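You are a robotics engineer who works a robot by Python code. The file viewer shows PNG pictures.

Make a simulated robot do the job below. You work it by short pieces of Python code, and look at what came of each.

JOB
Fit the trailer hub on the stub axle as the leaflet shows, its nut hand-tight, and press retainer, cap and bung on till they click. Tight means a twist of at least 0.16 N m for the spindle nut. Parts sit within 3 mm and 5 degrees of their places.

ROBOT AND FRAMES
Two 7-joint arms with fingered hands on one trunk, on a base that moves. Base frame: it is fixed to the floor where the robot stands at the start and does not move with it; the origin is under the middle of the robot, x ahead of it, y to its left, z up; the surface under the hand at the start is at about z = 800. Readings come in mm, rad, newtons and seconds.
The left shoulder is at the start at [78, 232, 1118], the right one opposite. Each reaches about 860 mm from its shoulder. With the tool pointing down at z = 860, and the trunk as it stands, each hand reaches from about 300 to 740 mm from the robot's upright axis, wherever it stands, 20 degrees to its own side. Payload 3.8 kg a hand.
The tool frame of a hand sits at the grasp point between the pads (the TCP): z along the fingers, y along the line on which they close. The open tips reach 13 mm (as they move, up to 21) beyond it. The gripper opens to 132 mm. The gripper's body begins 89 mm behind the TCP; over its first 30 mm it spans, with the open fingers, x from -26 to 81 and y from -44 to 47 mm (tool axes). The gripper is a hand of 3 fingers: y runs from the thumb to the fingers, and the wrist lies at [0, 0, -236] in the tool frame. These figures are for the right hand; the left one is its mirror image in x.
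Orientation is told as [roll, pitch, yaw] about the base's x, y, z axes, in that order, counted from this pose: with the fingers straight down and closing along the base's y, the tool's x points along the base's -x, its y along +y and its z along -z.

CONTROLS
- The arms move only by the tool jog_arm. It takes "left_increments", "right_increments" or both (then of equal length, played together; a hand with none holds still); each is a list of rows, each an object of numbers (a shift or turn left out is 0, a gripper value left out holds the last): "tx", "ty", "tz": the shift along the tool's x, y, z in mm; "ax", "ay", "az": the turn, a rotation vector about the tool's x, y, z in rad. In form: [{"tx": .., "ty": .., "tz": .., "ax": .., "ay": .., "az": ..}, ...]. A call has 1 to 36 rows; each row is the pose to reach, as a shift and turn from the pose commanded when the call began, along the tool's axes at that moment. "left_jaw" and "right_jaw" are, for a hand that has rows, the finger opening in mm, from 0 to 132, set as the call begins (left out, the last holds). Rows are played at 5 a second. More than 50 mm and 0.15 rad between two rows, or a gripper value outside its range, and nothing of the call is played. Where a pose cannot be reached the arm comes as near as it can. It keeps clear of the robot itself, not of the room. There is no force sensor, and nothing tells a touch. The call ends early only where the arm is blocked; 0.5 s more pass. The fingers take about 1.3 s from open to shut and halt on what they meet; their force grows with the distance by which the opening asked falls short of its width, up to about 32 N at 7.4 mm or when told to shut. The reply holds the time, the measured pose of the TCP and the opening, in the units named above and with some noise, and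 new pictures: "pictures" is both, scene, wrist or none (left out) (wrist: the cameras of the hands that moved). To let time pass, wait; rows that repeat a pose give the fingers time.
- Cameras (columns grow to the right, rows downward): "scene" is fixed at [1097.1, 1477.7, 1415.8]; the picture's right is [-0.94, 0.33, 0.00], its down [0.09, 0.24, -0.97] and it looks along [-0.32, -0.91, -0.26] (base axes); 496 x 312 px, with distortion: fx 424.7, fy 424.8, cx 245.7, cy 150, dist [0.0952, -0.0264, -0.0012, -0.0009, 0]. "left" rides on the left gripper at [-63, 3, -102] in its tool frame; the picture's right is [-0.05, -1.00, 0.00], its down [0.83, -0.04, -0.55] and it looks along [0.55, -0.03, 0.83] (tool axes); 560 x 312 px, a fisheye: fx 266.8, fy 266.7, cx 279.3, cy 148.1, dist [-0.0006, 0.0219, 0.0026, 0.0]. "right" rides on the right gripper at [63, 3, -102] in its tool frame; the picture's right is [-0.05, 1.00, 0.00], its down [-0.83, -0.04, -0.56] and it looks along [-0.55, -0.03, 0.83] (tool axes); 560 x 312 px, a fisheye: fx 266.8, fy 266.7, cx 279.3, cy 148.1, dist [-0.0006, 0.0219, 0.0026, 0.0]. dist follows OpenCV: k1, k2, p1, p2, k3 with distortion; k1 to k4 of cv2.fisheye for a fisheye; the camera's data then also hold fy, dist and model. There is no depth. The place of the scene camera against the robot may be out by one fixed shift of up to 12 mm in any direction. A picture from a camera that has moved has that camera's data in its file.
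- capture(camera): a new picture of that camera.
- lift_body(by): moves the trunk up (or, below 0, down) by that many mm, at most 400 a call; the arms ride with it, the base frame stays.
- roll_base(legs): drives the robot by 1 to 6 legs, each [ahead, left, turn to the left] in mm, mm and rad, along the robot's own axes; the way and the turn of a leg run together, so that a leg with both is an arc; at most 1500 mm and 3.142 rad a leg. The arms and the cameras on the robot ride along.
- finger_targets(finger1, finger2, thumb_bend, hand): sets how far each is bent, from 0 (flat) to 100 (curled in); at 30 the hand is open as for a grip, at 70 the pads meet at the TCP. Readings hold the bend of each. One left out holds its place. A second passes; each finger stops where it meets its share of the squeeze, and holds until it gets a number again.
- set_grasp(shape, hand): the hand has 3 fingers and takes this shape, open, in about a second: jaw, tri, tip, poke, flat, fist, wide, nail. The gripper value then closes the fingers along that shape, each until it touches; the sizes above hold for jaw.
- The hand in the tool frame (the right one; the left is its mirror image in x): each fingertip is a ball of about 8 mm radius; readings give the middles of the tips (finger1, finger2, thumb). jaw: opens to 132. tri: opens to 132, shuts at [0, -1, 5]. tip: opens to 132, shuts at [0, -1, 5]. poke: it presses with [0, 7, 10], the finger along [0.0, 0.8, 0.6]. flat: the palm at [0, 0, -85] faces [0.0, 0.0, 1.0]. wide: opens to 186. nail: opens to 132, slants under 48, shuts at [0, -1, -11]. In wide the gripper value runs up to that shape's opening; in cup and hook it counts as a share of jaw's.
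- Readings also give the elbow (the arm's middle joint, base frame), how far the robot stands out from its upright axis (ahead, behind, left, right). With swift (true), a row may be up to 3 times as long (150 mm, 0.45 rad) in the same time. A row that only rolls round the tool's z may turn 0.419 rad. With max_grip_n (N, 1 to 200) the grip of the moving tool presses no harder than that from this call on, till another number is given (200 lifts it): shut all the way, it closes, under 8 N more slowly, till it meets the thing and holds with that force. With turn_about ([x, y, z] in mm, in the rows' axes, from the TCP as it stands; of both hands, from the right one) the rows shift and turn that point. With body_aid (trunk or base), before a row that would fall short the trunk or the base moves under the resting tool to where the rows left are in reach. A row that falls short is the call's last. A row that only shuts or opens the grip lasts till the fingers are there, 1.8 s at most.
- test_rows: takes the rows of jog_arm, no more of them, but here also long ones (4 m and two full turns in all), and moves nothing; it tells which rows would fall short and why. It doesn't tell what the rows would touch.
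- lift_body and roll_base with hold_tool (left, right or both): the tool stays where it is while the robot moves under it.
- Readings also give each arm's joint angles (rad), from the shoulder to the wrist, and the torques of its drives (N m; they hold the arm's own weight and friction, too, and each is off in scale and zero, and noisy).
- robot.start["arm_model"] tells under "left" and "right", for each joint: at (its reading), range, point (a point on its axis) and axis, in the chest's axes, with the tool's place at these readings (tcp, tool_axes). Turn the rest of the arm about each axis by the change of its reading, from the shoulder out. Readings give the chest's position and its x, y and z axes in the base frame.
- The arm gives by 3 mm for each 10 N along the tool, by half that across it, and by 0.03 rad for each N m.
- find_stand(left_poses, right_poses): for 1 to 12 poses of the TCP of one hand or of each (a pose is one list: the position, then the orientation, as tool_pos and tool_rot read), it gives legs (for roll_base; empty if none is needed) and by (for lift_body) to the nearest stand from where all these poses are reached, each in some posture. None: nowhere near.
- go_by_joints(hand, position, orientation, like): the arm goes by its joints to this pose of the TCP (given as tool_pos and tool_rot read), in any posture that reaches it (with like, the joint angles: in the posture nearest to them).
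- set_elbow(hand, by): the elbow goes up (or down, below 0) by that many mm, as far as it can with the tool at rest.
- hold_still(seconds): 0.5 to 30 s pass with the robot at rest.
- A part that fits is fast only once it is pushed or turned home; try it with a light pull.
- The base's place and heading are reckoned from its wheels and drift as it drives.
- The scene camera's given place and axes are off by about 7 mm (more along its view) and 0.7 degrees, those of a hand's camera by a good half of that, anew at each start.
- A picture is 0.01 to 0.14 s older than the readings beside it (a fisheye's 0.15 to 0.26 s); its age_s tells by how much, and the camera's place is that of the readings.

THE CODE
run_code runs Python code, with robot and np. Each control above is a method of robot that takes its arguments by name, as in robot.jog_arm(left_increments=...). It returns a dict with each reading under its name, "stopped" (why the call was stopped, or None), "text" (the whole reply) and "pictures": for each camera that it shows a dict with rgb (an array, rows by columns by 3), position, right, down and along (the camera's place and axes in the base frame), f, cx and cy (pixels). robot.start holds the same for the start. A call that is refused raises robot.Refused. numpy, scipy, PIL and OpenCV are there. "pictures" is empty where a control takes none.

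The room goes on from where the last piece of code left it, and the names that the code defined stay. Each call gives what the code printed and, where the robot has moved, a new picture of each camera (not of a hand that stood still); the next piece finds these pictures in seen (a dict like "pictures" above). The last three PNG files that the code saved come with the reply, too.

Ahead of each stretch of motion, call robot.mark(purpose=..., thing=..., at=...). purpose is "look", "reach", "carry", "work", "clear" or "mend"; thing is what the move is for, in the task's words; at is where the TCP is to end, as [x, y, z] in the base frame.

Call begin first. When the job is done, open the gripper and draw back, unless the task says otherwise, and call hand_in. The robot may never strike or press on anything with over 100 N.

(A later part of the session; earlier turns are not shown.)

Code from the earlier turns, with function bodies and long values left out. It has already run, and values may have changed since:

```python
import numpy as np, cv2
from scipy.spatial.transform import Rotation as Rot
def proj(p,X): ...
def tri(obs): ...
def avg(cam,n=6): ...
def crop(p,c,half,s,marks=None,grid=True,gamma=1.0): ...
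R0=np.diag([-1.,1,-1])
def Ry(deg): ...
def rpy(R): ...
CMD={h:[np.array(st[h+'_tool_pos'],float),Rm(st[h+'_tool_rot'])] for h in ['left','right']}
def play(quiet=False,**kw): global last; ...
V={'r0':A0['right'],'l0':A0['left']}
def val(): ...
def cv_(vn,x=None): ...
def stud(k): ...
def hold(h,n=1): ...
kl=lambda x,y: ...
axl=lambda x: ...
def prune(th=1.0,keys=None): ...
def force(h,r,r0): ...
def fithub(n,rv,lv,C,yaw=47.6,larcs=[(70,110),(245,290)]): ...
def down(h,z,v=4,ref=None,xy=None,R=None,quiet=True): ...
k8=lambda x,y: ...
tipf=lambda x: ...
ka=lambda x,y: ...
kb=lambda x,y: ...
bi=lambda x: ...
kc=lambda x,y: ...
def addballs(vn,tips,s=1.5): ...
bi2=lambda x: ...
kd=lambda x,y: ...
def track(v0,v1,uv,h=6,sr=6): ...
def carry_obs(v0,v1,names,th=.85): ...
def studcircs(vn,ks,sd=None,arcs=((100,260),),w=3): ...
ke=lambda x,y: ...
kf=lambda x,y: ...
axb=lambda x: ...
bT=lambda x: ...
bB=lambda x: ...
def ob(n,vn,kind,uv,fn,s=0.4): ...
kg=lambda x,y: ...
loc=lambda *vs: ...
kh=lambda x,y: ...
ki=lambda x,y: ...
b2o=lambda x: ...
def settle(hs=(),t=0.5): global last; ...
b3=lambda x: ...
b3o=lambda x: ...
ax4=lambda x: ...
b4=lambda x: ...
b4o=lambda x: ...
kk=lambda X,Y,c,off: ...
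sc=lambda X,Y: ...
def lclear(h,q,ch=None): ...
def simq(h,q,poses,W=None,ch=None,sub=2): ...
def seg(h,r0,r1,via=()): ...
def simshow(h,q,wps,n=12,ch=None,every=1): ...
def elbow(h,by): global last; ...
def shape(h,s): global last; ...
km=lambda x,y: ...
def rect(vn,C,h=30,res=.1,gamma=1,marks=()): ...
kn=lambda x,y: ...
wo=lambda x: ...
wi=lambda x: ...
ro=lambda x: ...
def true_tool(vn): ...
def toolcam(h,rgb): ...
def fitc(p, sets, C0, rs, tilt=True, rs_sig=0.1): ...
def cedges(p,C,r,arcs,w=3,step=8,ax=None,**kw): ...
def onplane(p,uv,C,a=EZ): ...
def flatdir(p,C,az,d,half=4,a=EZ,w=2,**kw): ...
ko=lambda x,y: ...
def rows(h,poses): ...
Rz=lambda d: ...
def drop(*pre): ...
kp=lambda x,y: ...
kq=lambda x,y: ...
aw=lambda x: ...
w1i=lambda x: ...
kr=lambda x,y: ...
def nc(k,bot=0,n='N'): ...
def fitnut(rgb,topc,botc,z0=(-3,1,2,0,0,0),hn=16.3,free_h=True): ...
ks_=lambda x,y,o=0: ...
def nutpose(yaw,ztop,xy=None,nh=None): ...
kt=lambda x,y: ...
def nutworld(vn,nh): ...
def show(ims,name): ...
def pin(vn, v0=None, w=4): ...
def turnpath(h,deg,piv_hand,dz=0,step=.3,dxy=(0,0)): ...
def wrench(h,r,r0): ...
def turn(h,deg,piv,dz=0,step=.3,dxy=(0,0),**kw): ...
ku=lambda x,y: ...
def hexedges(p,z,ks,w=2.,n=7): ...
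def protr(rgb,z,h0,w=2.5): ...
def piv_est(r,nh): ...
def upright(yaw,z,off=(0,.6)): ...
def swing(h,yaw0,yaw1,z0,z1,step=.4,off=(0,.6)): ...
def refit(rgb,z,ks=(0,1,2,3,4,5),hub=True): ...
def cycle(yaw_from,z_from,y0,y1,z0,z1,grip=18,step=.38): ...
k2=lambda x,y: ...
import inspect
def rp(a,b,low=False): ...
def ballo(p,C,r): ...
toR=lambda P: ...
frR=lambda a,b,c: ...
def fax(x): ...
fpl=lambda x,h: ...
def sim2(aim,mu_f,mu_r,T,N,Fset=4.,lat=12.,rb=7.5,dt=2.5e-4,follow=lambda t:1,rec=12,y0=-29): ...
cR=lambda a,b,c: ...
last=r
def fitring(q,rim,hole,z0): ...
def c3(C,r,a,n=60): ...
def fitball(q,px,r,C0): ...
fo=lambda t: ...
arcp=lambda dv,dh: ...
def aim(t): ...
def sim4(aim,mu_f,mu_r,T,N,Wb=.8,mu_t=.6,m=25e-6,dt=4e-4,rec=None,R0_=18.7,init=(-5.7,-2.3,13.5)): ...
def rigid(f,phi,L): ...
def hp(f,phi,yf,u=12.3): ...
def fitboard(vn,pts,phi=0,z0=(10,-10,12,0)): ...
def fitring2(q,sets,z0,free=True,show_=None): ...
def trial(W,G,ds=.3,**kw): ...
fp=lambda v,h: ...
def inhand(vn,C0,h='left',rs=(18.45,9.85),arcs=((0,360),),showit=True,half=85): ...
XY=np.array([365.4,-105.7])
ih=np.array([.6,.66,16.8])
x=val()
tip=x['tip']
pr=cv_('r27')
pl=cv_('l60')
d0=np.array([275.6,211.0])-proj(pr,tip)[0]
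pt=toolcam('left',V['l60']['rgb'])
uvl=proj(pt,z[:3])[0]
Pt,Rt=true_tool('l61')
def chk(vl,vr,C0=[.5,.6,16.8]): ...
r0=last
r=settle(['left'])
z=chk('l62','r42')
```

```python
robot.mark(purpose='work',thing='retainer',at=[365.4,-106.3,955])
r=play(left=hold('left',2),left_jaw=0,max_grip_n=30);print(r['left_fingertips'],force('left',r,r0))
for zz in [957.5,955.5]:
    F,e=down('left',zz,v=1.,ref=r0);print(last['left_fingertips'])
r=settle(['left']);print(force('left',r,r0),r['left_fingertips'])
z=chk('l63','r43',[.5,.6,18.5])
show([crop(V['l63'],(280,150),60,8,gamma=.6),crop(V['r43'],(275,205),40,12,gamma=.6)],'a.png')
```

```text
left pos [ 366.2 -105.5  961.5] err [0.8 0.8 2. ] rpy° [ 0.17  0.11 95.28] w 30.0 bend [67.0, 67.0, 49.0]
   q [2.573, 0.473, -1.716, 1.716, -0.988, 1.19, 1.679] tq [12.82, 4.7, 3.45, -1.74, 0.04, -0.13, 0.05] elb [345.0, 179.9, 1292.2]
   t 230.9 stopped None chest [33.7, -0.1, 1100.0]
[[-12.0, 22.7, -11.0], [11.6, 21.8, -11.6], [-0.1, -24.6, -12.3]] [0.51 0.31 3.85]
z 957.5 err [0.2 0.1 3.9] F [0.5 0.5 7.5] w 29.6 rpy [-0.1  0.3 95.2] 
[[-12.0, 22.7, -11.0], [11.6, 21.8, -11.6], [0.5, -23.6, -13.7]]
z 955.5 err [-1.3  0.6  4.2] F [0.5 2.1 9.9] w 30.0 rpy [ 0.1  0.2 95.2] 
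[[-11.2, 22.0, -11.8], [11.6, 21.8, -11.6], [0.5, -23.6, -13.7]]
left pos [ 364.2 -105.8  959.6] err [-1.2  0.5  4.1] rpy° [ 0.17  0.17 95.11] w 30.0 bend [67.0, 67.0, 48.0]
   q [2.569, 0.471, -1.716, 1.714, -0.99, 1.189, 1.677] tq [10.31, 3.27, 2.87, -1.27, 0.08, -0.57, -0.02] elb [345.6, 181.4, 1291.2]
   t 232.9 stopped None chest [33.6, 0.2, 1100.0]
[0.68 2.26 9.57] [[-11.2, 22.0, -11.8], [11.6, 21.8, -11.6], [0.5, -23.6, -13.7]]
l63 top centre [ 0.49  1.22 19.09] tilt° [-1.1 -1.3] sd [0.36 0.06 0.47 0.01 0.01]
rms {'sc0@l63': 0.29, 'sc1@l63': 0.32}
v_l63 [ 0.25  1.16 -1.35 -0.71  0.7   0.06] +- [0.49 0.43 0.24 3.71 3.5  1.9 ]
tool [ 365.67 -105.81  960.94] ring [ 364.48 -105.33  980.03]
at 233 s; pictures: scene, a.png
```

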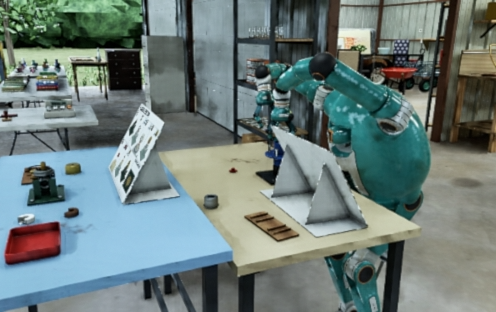

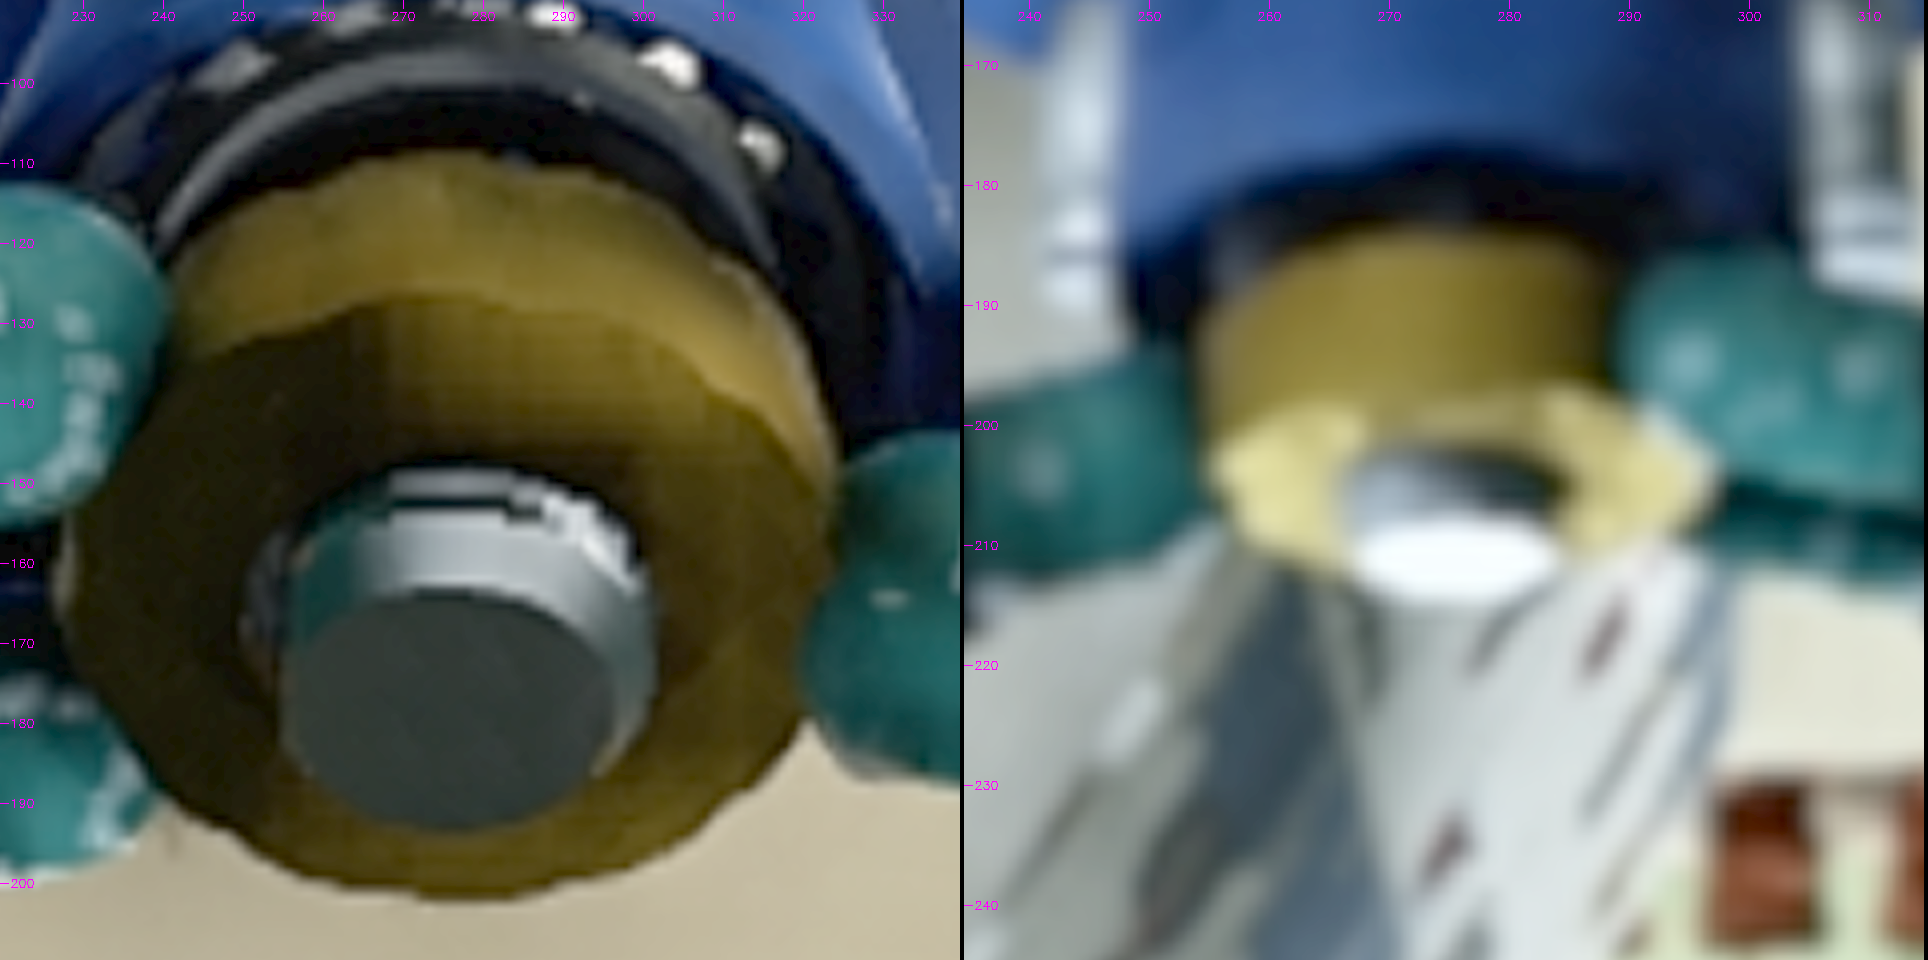

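```python
def rrow(vr,cols=(272,280),a=176,b=190):
    im=V[vr]['rgb'].astype(float);pr=(im[a:b,cols[0]:cols[1],0]-im[a:b,cols[0]:cols[1],2]).mean(1);m=(pr[-2:].mean()+pr[3:5].mean())/2
    i=np.where(pr>m)[0][0];return a+i-1+(m-pr[i-1])/(pr[i]-pr[i-1])
print([round(rrow(k),2) for k in ['r42','r43']])
for zz in [953.5,951.5,949.5]:
    F,e=down('left',zz,v=1.,ref=r0);V['rt']=avg('right',4);print(last['left_fingertips'],'rim row',round(rrow('rt'),2))
r=settle(['left']);print(force('left',r,r0),r['left_fingertips'])
z=chk('l64','r44',[.5,.6,19.5]);print(rrow('r44'))
show([crop(V['l64'],(280,150),60,8,gamma=.6),crop(V['r44'],(275,205),40,12,gamma=.6)],'a.png')
```

```text
[np.float64(184.93), np.float64(184.64)]
z 953.5 err [0.5 0.6 5.9] F [-0.4  1.4 14.2] w 30.3 rpy [ 0.2  0.3 95.1] 
[[-11.2, 22.0, -11.8], [11.6, 21.8, -11.6], [-0.5, -23.4, -13.9]] rim row 184.35
z 951.5 err [0.5 0.5 7.5] F [-0.5  1.7 16.3] w 30.6 rpy [ 0.2  0.3 95.1] 
[[-11.2, 22.0, -11.8], [11.6, 21.8, -11.6], [-0.5, -23.4, -13.9]] rim row 184.31
z 949.5 err [-0.5  1.   8.6] F [-0.9  2.4 21.2] w 31.3 rpy [ 0.1  0.5 95.1] 
[[-12.0, 22.3, -12.8], [11.9, 22.1, -12.5], [-0.5, -23.4, -13.9]] rim row 184.34
left pos [ 364.9 -105.3  958.1] err [-0.5  1.   8.6] rpy° [ 0.11  0.46 95.05] w 31.4 bend [68.0, 68.0, 48.0]
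   q [2.566, 0.473, -1.717, 1.717, -0.997, 1.182, 1.681] tq [7.13, 0.86, -0.2, 0.08, -0.21, -0.47, 0.0] elb [344.4, 181.3, 1290.2]
   t 235.7 stopped None chest [32.0, 0.3, 1101.2]
[-0.61  2.03 20.1 ] [[-12.0, 22.3, -12.8], [11.9, 22.1, -12.5], [-0.5, -23.4, -13.9]]
l64 top centre [ 1.16  1.19 21.68] tilt° [-1.3 -2.6] sd [0.37 0.06 0.46 0.01 0.01]
rms {'sc0@l64': 0.25, 'sc1@l64': 0.32}
v_l64 [ 0.37  1.35 -1.53 -1.09  0.96  0.25] +- [0.49 0.43 0.23 3.71 3.5  1.92]
tool [ 365.6  -105.78  959.34] ring [ 364.32 -104.55  981.01]
184.26470588235293
at 236 s; pictures: scene, a.png
```

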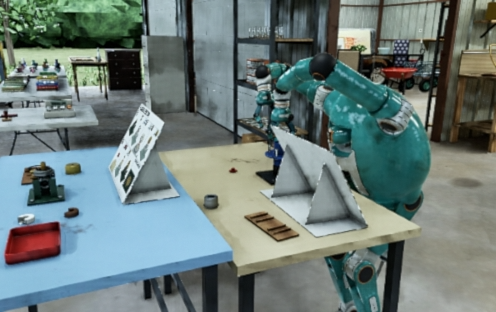

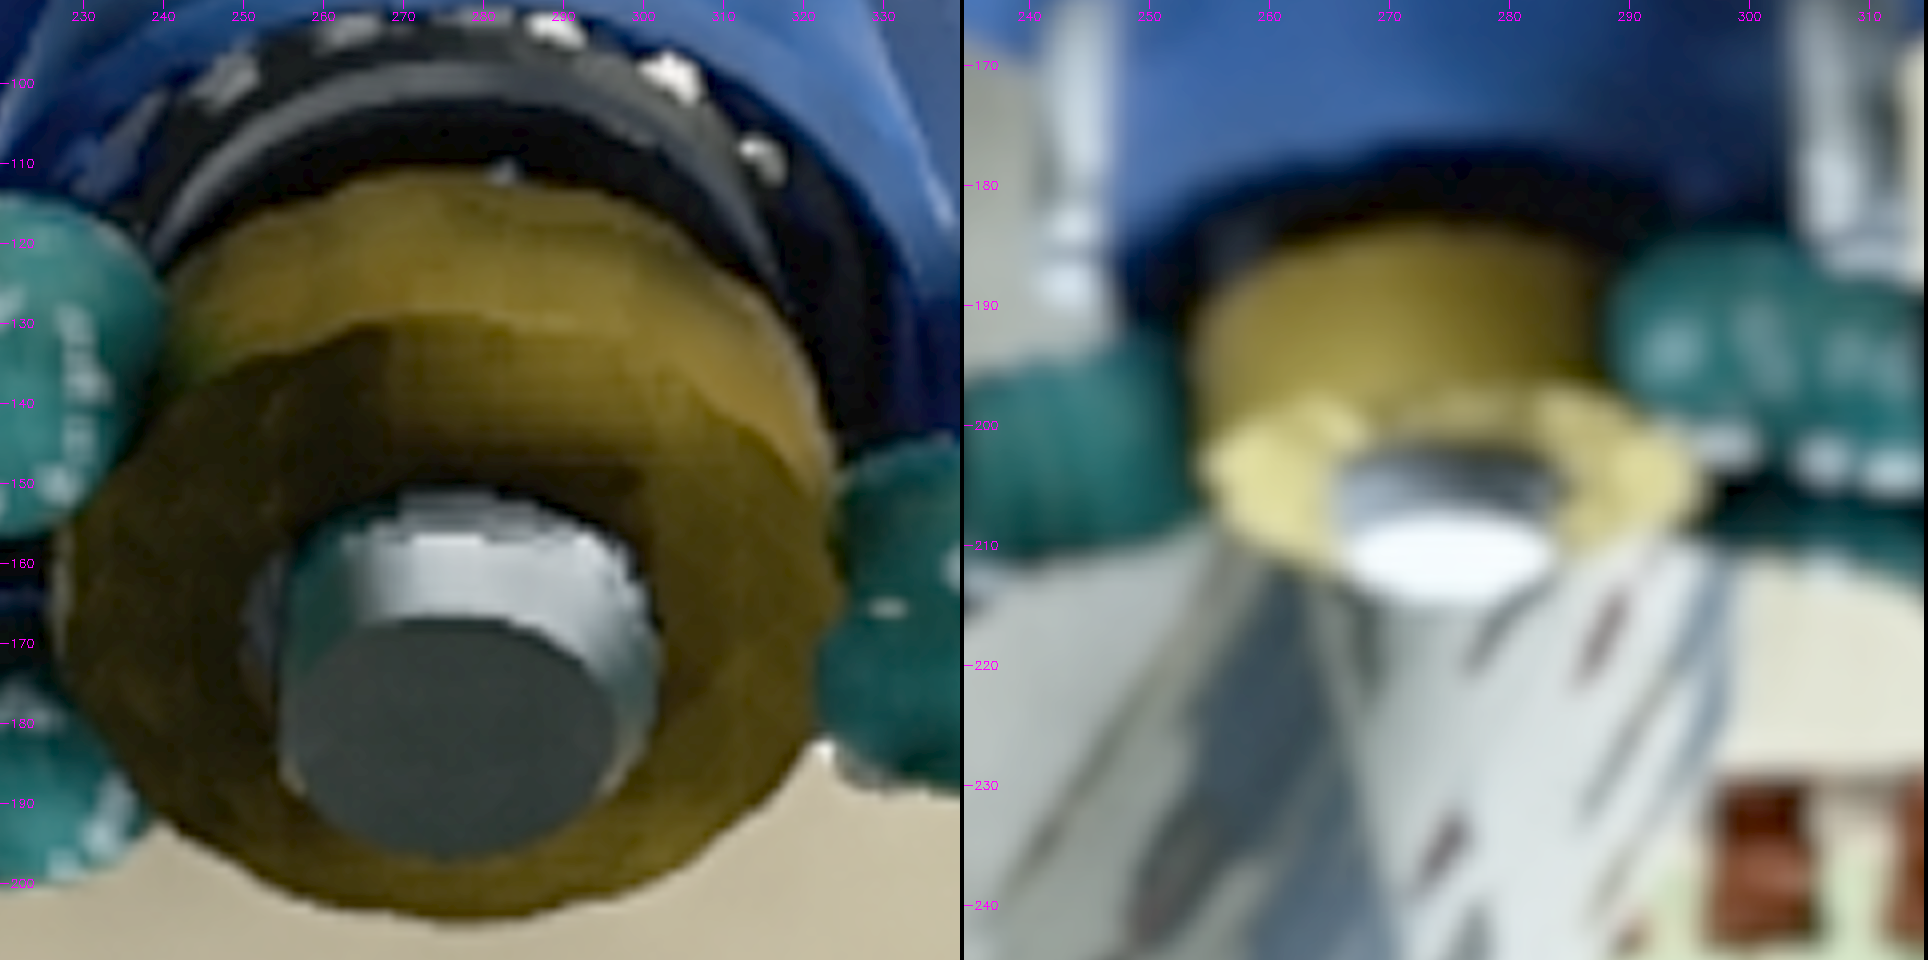

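```python
def tiprow(vr):
    im=V[vr]['rgb'].astype(float).min(2)[205:218,264:288];m=np.clip(im-225,0,None);return 205+(m.sum(1)@np.arange(13))/m.sum()
print('rel',[round(rrow(k)-tiprow(k),2) for k in ['r42','r43','r44']])
down('left',959,v=3,ref=r0)
r=play(left=hold('left',1),left_jaw=0,max_grip_n=5);r1=last
V['rt']=avg('right',4);print(round(rrow('rt')-tiprow('rt'),2))
for zz in [961.5,963.5]:
    F,e=down('left',zz,v=1.,ref=r0);V['rt']=avg('right',4);print(last['left_fingertips'],'rim row rel',round(rrow('rt')-tiprow('rt'),2))
z=chk('l65','r45',[.5,.6,18.5])
show([crop(V['l65'],(280,150),60,8,gamma=.6),crop(V['r45'],(275,205),40,12,gamma=.6)],'a.png')
```

```text
rel [np.float64(-26.47), np.float64(-26.64), np.float64(-26.84)]
z 959.0 err [-0.6  1.2  2.2] F [ 1.1 -1.8  4.2] w 30.2 rpy [ 0.2  0.2 95.1] 
left pos [ 364.4 -105.   961.7] err [-1.   1.3  2.7] rpy° [ 0.06  0.17 95.11] w 30.4 bend [67.0, 66.0, 48.0]
   q [2.571, 0.476, -1.714, 1.719, -0.99, 1.189, 1.681] tq [11.96, 4.78, 2.66, -1.06, 0.07, 0.39, 0.03] elb [343.3, 178.8, 1292.1]
   t 237.5 stopped None chest [32.9, -0.2, 1100.7]
-26.48
z 961.5 err [-0.4  0.7  0.6] F [-0.  -0.2  2.2] w 31.0 rpy [ 0.2  0.1 95.1] 
[[-11.9, 23.5, -11.4], [12.4, 23.0, -11.3], [0.3, -25.4, -12.3]] rim row rel -26.36
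z 963.5 err [-1.  -0.2 -1.2] F [ 0.2 -1.6 -4.4] w 30.9 rpy [ 0.   0.  95.2] 
[[-11.9, 23.5, -11.4], [12.4, 23.0, -11.3], [0.3, -25.4, -12.3]] rim row rel -26.64
l65 top centre [ 0.49  1.19 17.54] tilt° [-0.5 -1.8] sd [0.39 0.07 0.52 0.01 0.01]
rms {'sc0@l65': 0.3, 'sc1@l65': 0.27}
v_l65 [-1.12  0.34 -1.44  0.34 -2.31  1.75] +- [0.5  0.44 0.25 3.7  3.49 1.95]
tool [ 365.54 -105.48  962.99] ring [ 364.37 -105.12  980.54]
at 239 s; pictures: scene, left, a.png
```

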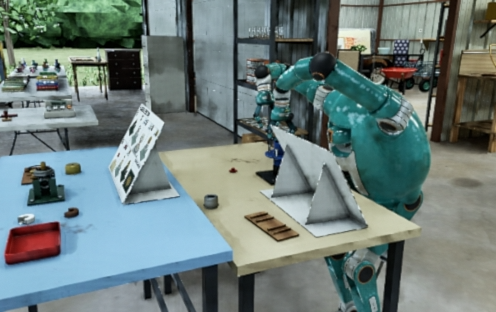

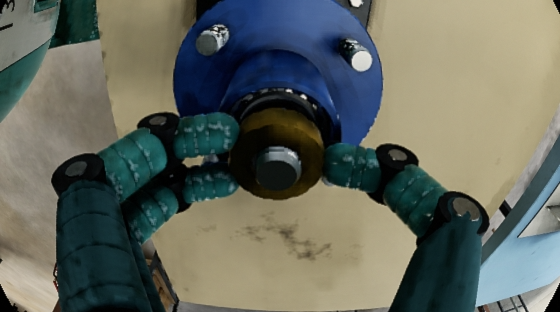

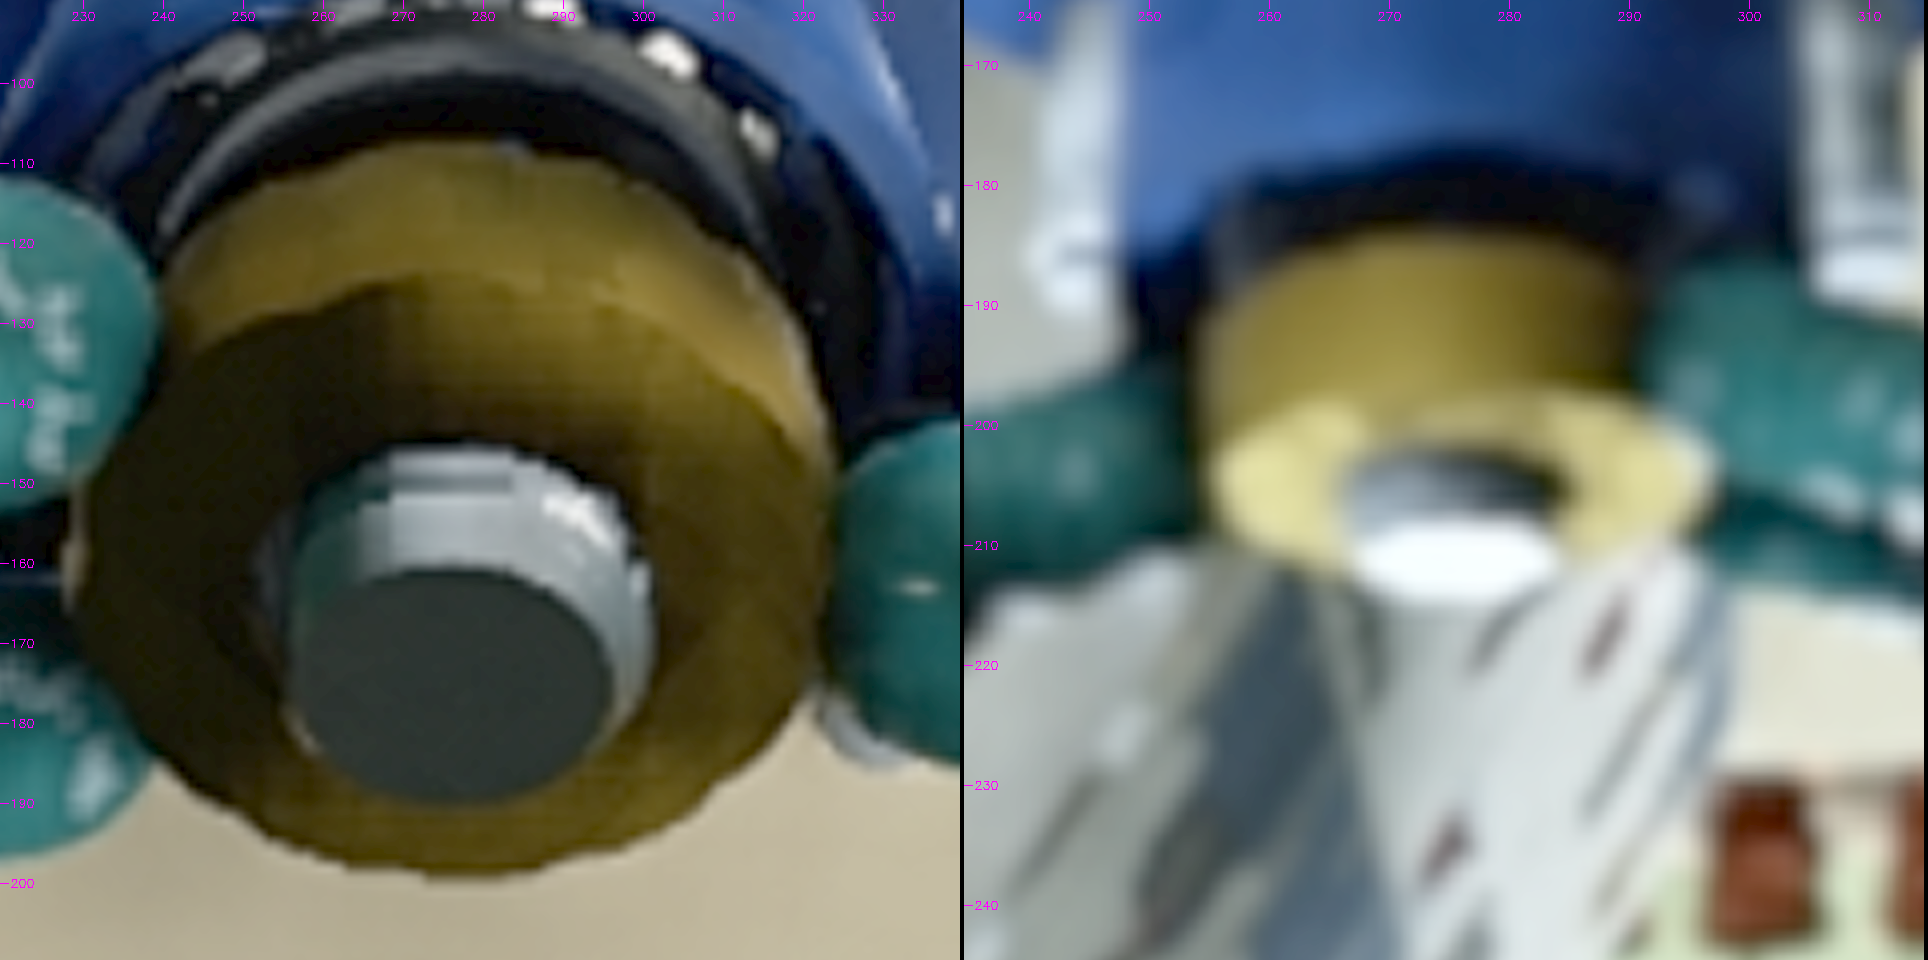

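```python
F,e=down('left',966,v=1.,ref=r0)
r=settle(['left']);print(force('left',r,r0),r['left_fingertips'])
z=chk('l66','r46',[.5,.6,15.5]);print(round(rrow('r46')-tiprow('r46'),2))
show([crop(V['l66'],(280,150),60,8,gamma=.6),crop(V['r46'],(275,205),40,12,gamma=.6)],'a.png')
```

```text
z 966.0 err [-0.6  0.   1.7] F [-0.4 -0.5 -1.2] w 30.4 rpy [ 0.   0.1 95.2] 
left pos [ 364.8 -106.3  967.6] err [-0.6  0.   1.6] rpy° [ 0.    0.11 95.23] w 30.5 bend [66.0, 66.0, 49.0]
   q [2.578, 0.478, -1.707, 1.712, -0.981, 1.203, 1.674] tq [13.39, 5.95, 4.14, -2.83, -0.24, 0.07, -0.02] elb [347.6, 179.5, 1293.6]
   t 240.8 stopped None chest [33.0, -0.1, 1100.7]
[-0.81 -0.4   0.34] [[-12.2, 22.3, -10.1], [12.4, 23.0, -11.3], [0.3, -25.8, -12.8]]
l66 top centre [-0.44  0.77 11.58] tilt° [-1.5 -0.9] sd [0.36 0.07 0.51 0.01 0.01]
rms {'sc0@l66': 0.3, 'sc1@l66': 0.3}
v_l66 [-0.19  1.02 -1.8  -0.21  0.54 -1.43] +- [0.51 0.45 0.26 3.68 3.46 1.98]
tool [ 365.51 -105.81  967.41] ring [ 364.8  -106.3   978.99]
-26.8
at 241 s; pictures: scene, left, a.png
```

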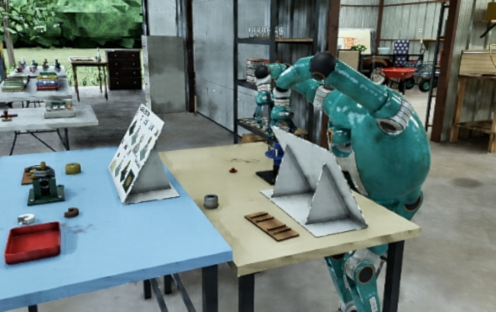

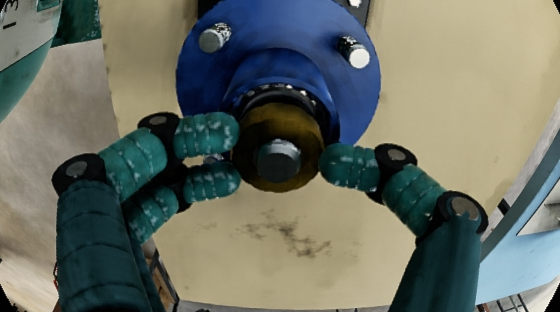

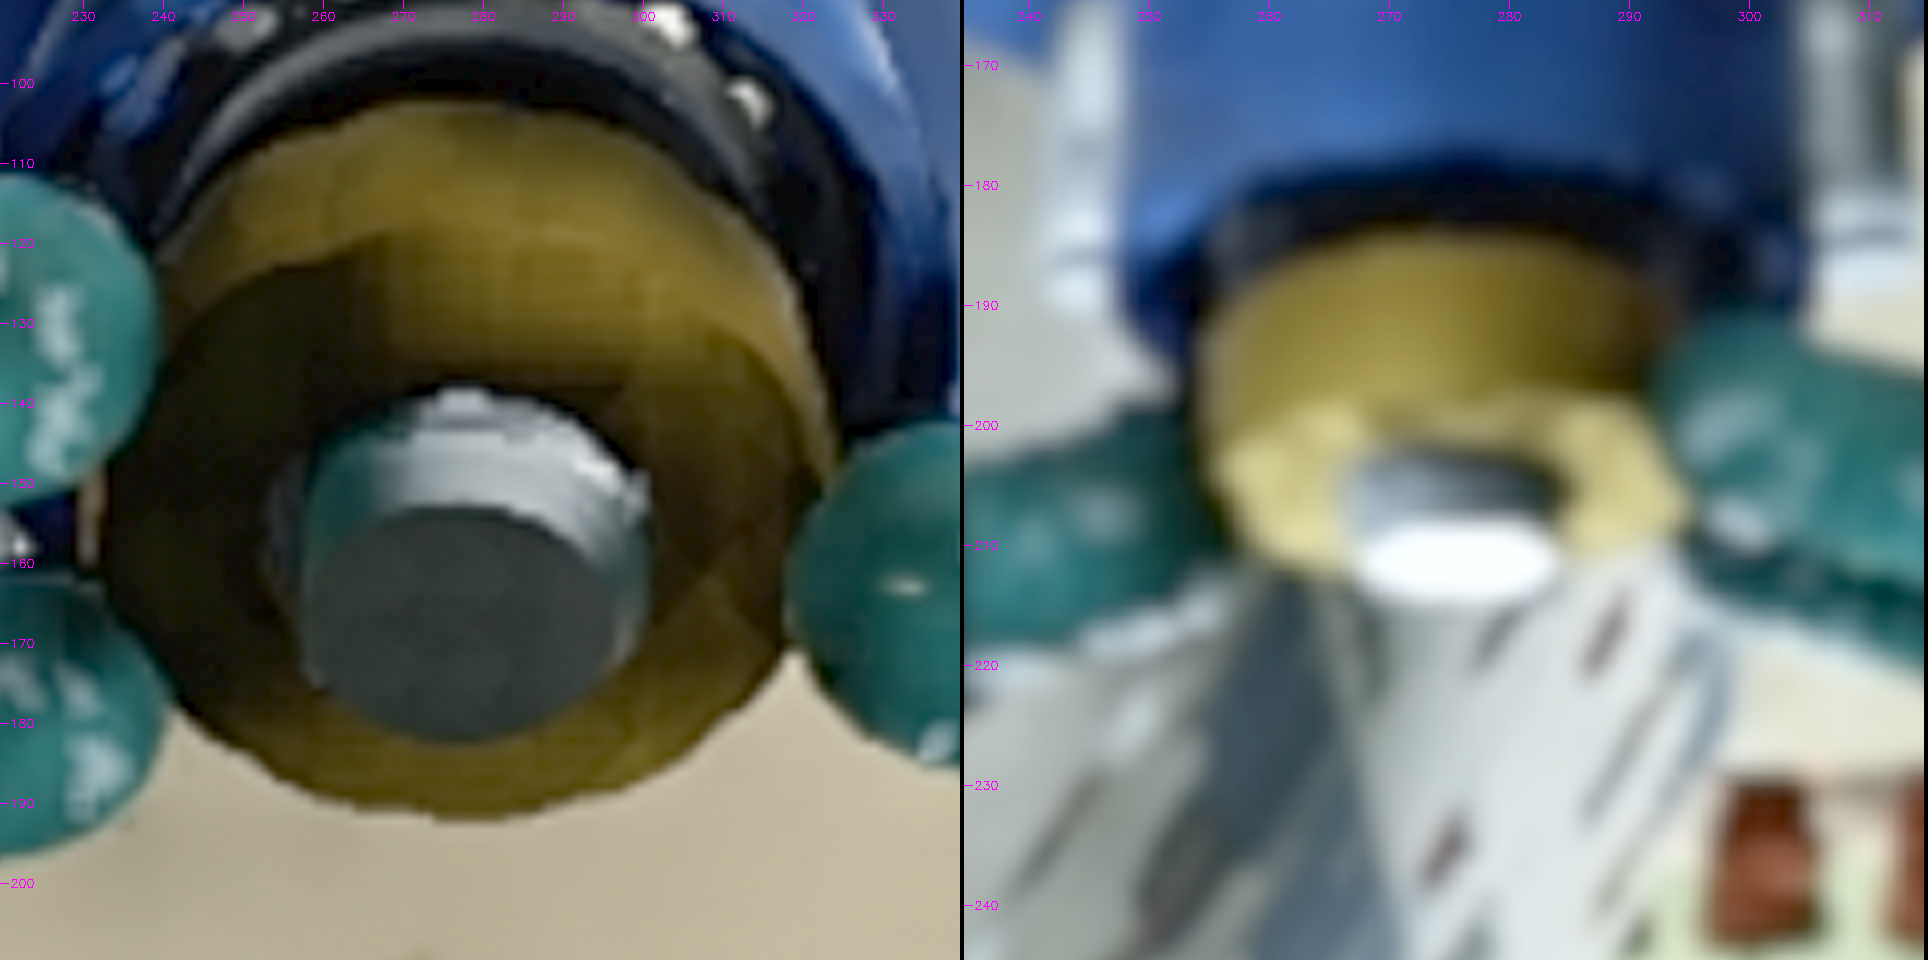

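```python
CAP=np.array([729.8,106.5,825])
def Rt_(az,tilt,yaw):
    a=np.radians(az);return Rot.from_rotvec(np.radians(tilt)*np.array([np.sin(a),-np.cos(a),0])).as_matrix()@Ry(yaw)
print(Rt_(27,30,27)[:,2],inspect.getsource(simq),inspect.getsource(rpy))
for tl in [0,10,20,30,40]:
    R=Rt_(27,tl,27)
    s=robot.find_stand(right_poses=[list(CAP)+list(rpy(R))]);print(tl,s['text'])
    t=robot.test_rows(right_increments=rows('right',[(np.array([520,-150,1000.]),Rt_(50,20,60)),(CAP+[0,0,80],R),(CAP,R)]));print('   ',t['text'][:700])
```

```text
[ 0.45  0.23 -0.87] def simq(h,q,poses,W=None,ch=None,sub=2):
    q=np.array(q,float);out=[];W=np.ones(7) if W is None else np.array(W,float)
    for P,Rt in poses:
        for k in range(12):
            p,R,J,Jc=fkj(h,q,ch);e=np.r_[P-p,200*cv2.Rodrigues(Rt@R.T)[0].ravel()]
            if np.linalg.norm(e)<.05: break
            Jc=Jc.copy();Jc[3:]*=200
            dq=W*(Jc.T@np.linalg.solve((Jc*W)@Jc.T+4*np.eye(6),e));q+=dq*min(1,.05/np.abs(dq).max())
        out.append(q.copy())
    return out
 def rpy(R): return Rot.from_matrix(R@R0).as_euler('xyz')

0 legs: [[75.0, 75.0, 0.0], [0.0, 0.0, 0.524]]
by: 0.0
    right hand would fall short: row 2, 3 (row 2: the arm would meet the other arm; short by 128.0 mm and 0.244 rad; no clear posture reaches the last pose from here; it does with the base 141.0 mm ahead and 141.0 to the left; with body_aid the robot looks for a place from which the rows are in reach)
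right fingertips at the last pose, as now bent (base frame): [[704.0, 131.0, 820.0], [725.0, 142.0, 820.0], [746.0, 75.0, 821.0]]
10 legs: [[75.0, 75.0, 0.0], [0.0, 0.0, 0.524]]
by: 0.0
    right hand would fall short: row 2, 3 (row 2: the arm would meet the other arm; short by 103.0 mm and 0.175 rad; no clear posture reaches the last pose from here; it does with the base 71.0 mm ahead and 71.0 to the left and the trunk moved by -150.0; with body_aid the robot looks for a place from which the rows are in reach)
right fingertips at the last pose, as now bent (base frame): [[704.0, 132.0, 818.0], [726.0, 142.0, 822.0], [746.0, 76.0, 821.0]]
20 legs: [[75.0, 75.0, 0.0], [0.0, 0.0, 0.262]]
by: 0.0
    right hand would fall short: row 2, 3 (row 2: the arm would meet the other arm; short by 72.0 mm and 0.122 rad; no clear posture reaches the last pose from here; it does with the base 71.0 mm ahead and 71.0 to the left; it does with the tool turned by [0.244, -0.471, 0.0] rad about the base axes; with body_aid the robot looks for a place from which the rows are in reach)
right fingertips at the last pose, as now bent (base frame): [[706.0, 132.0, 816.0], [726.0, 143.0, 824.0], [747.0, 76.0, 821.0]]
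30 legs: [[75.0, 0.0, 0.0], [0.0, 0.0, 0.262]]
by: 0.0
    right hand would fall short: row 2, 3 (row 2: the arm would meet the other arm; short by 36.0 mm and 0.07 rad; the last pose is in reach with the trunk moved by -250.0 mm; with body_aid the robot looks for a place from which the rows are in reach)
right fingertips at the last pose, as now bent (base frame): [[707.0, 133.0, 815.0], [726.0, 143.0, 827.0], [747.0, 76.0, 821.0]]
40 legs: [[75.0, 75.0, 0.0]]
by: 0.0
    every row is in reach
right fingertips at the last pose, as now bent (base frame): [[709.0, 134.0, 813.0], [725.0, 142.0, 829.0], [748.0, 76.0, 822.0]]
at 241 s; pictures: scene
```

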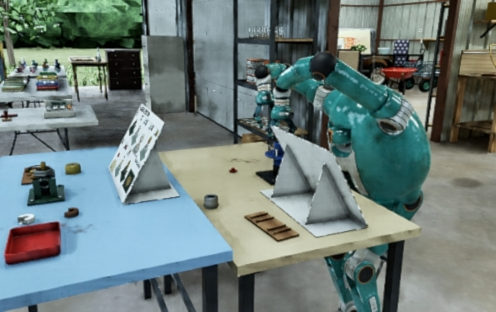

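```python
cp=np.array([730,106.5,825.]);L_=[]
for k,p in V.items():
    if k[0] not in 'lr' or k in('rt',) or 'position' not in p: continue
    uv=proj(p,cp)[0];d=np.linalg.norm(p['position']-cp)
    if 15<uv[0]<545 and 15<uv[1]<300 and (cp-p['position'])@p['along']>0 and d<420: L_.append((k,round(d),uv.round()))
print(L_)
ks=['l41','l12','l52','l50']
show([crop(V[k],proj(V[k],cp)[0],40,12,gamma=.7) for k in ks[:2]],'a.png');show([crop(V[k],proj(V[k],cp)[0],45,10,gamma=.7) for k in ks[2:]],'b.png')
show([crop(V['s3'],proj(V['s3'],cp)[0],15,30,gamma=.7),crop(V['s3'],proj(V['s3'],np.array([532,-239,810.]))[0],15,30,gamma=.7)],'c.png')
```

```text
[('l12', 338, array([360., 269.])), ('l40', 280, array([383., 245.])), ('l41', 280, array([383., 245.])), ('l42', 260, array([390., 280.])), ('l43', 262, array([390., 280.])), ('l44', 288, array([377., 233.])), ('l45', 288, array([377., 233.])), ('l46', 258, array([ 88., 203.])), ('l47', 245, array([ 78., 225.])), ('l48', 245, array([ 78., 225.])), ('l49', 258, array([ 77., 209.])), ('l50', 233, array([ 62., 237.])), ('l51', 255, array([ 44., 224.])), ('l52', 277, array([ 38., 206.]))]
at 241 s; pictures: a.png, b.png, c.png
```

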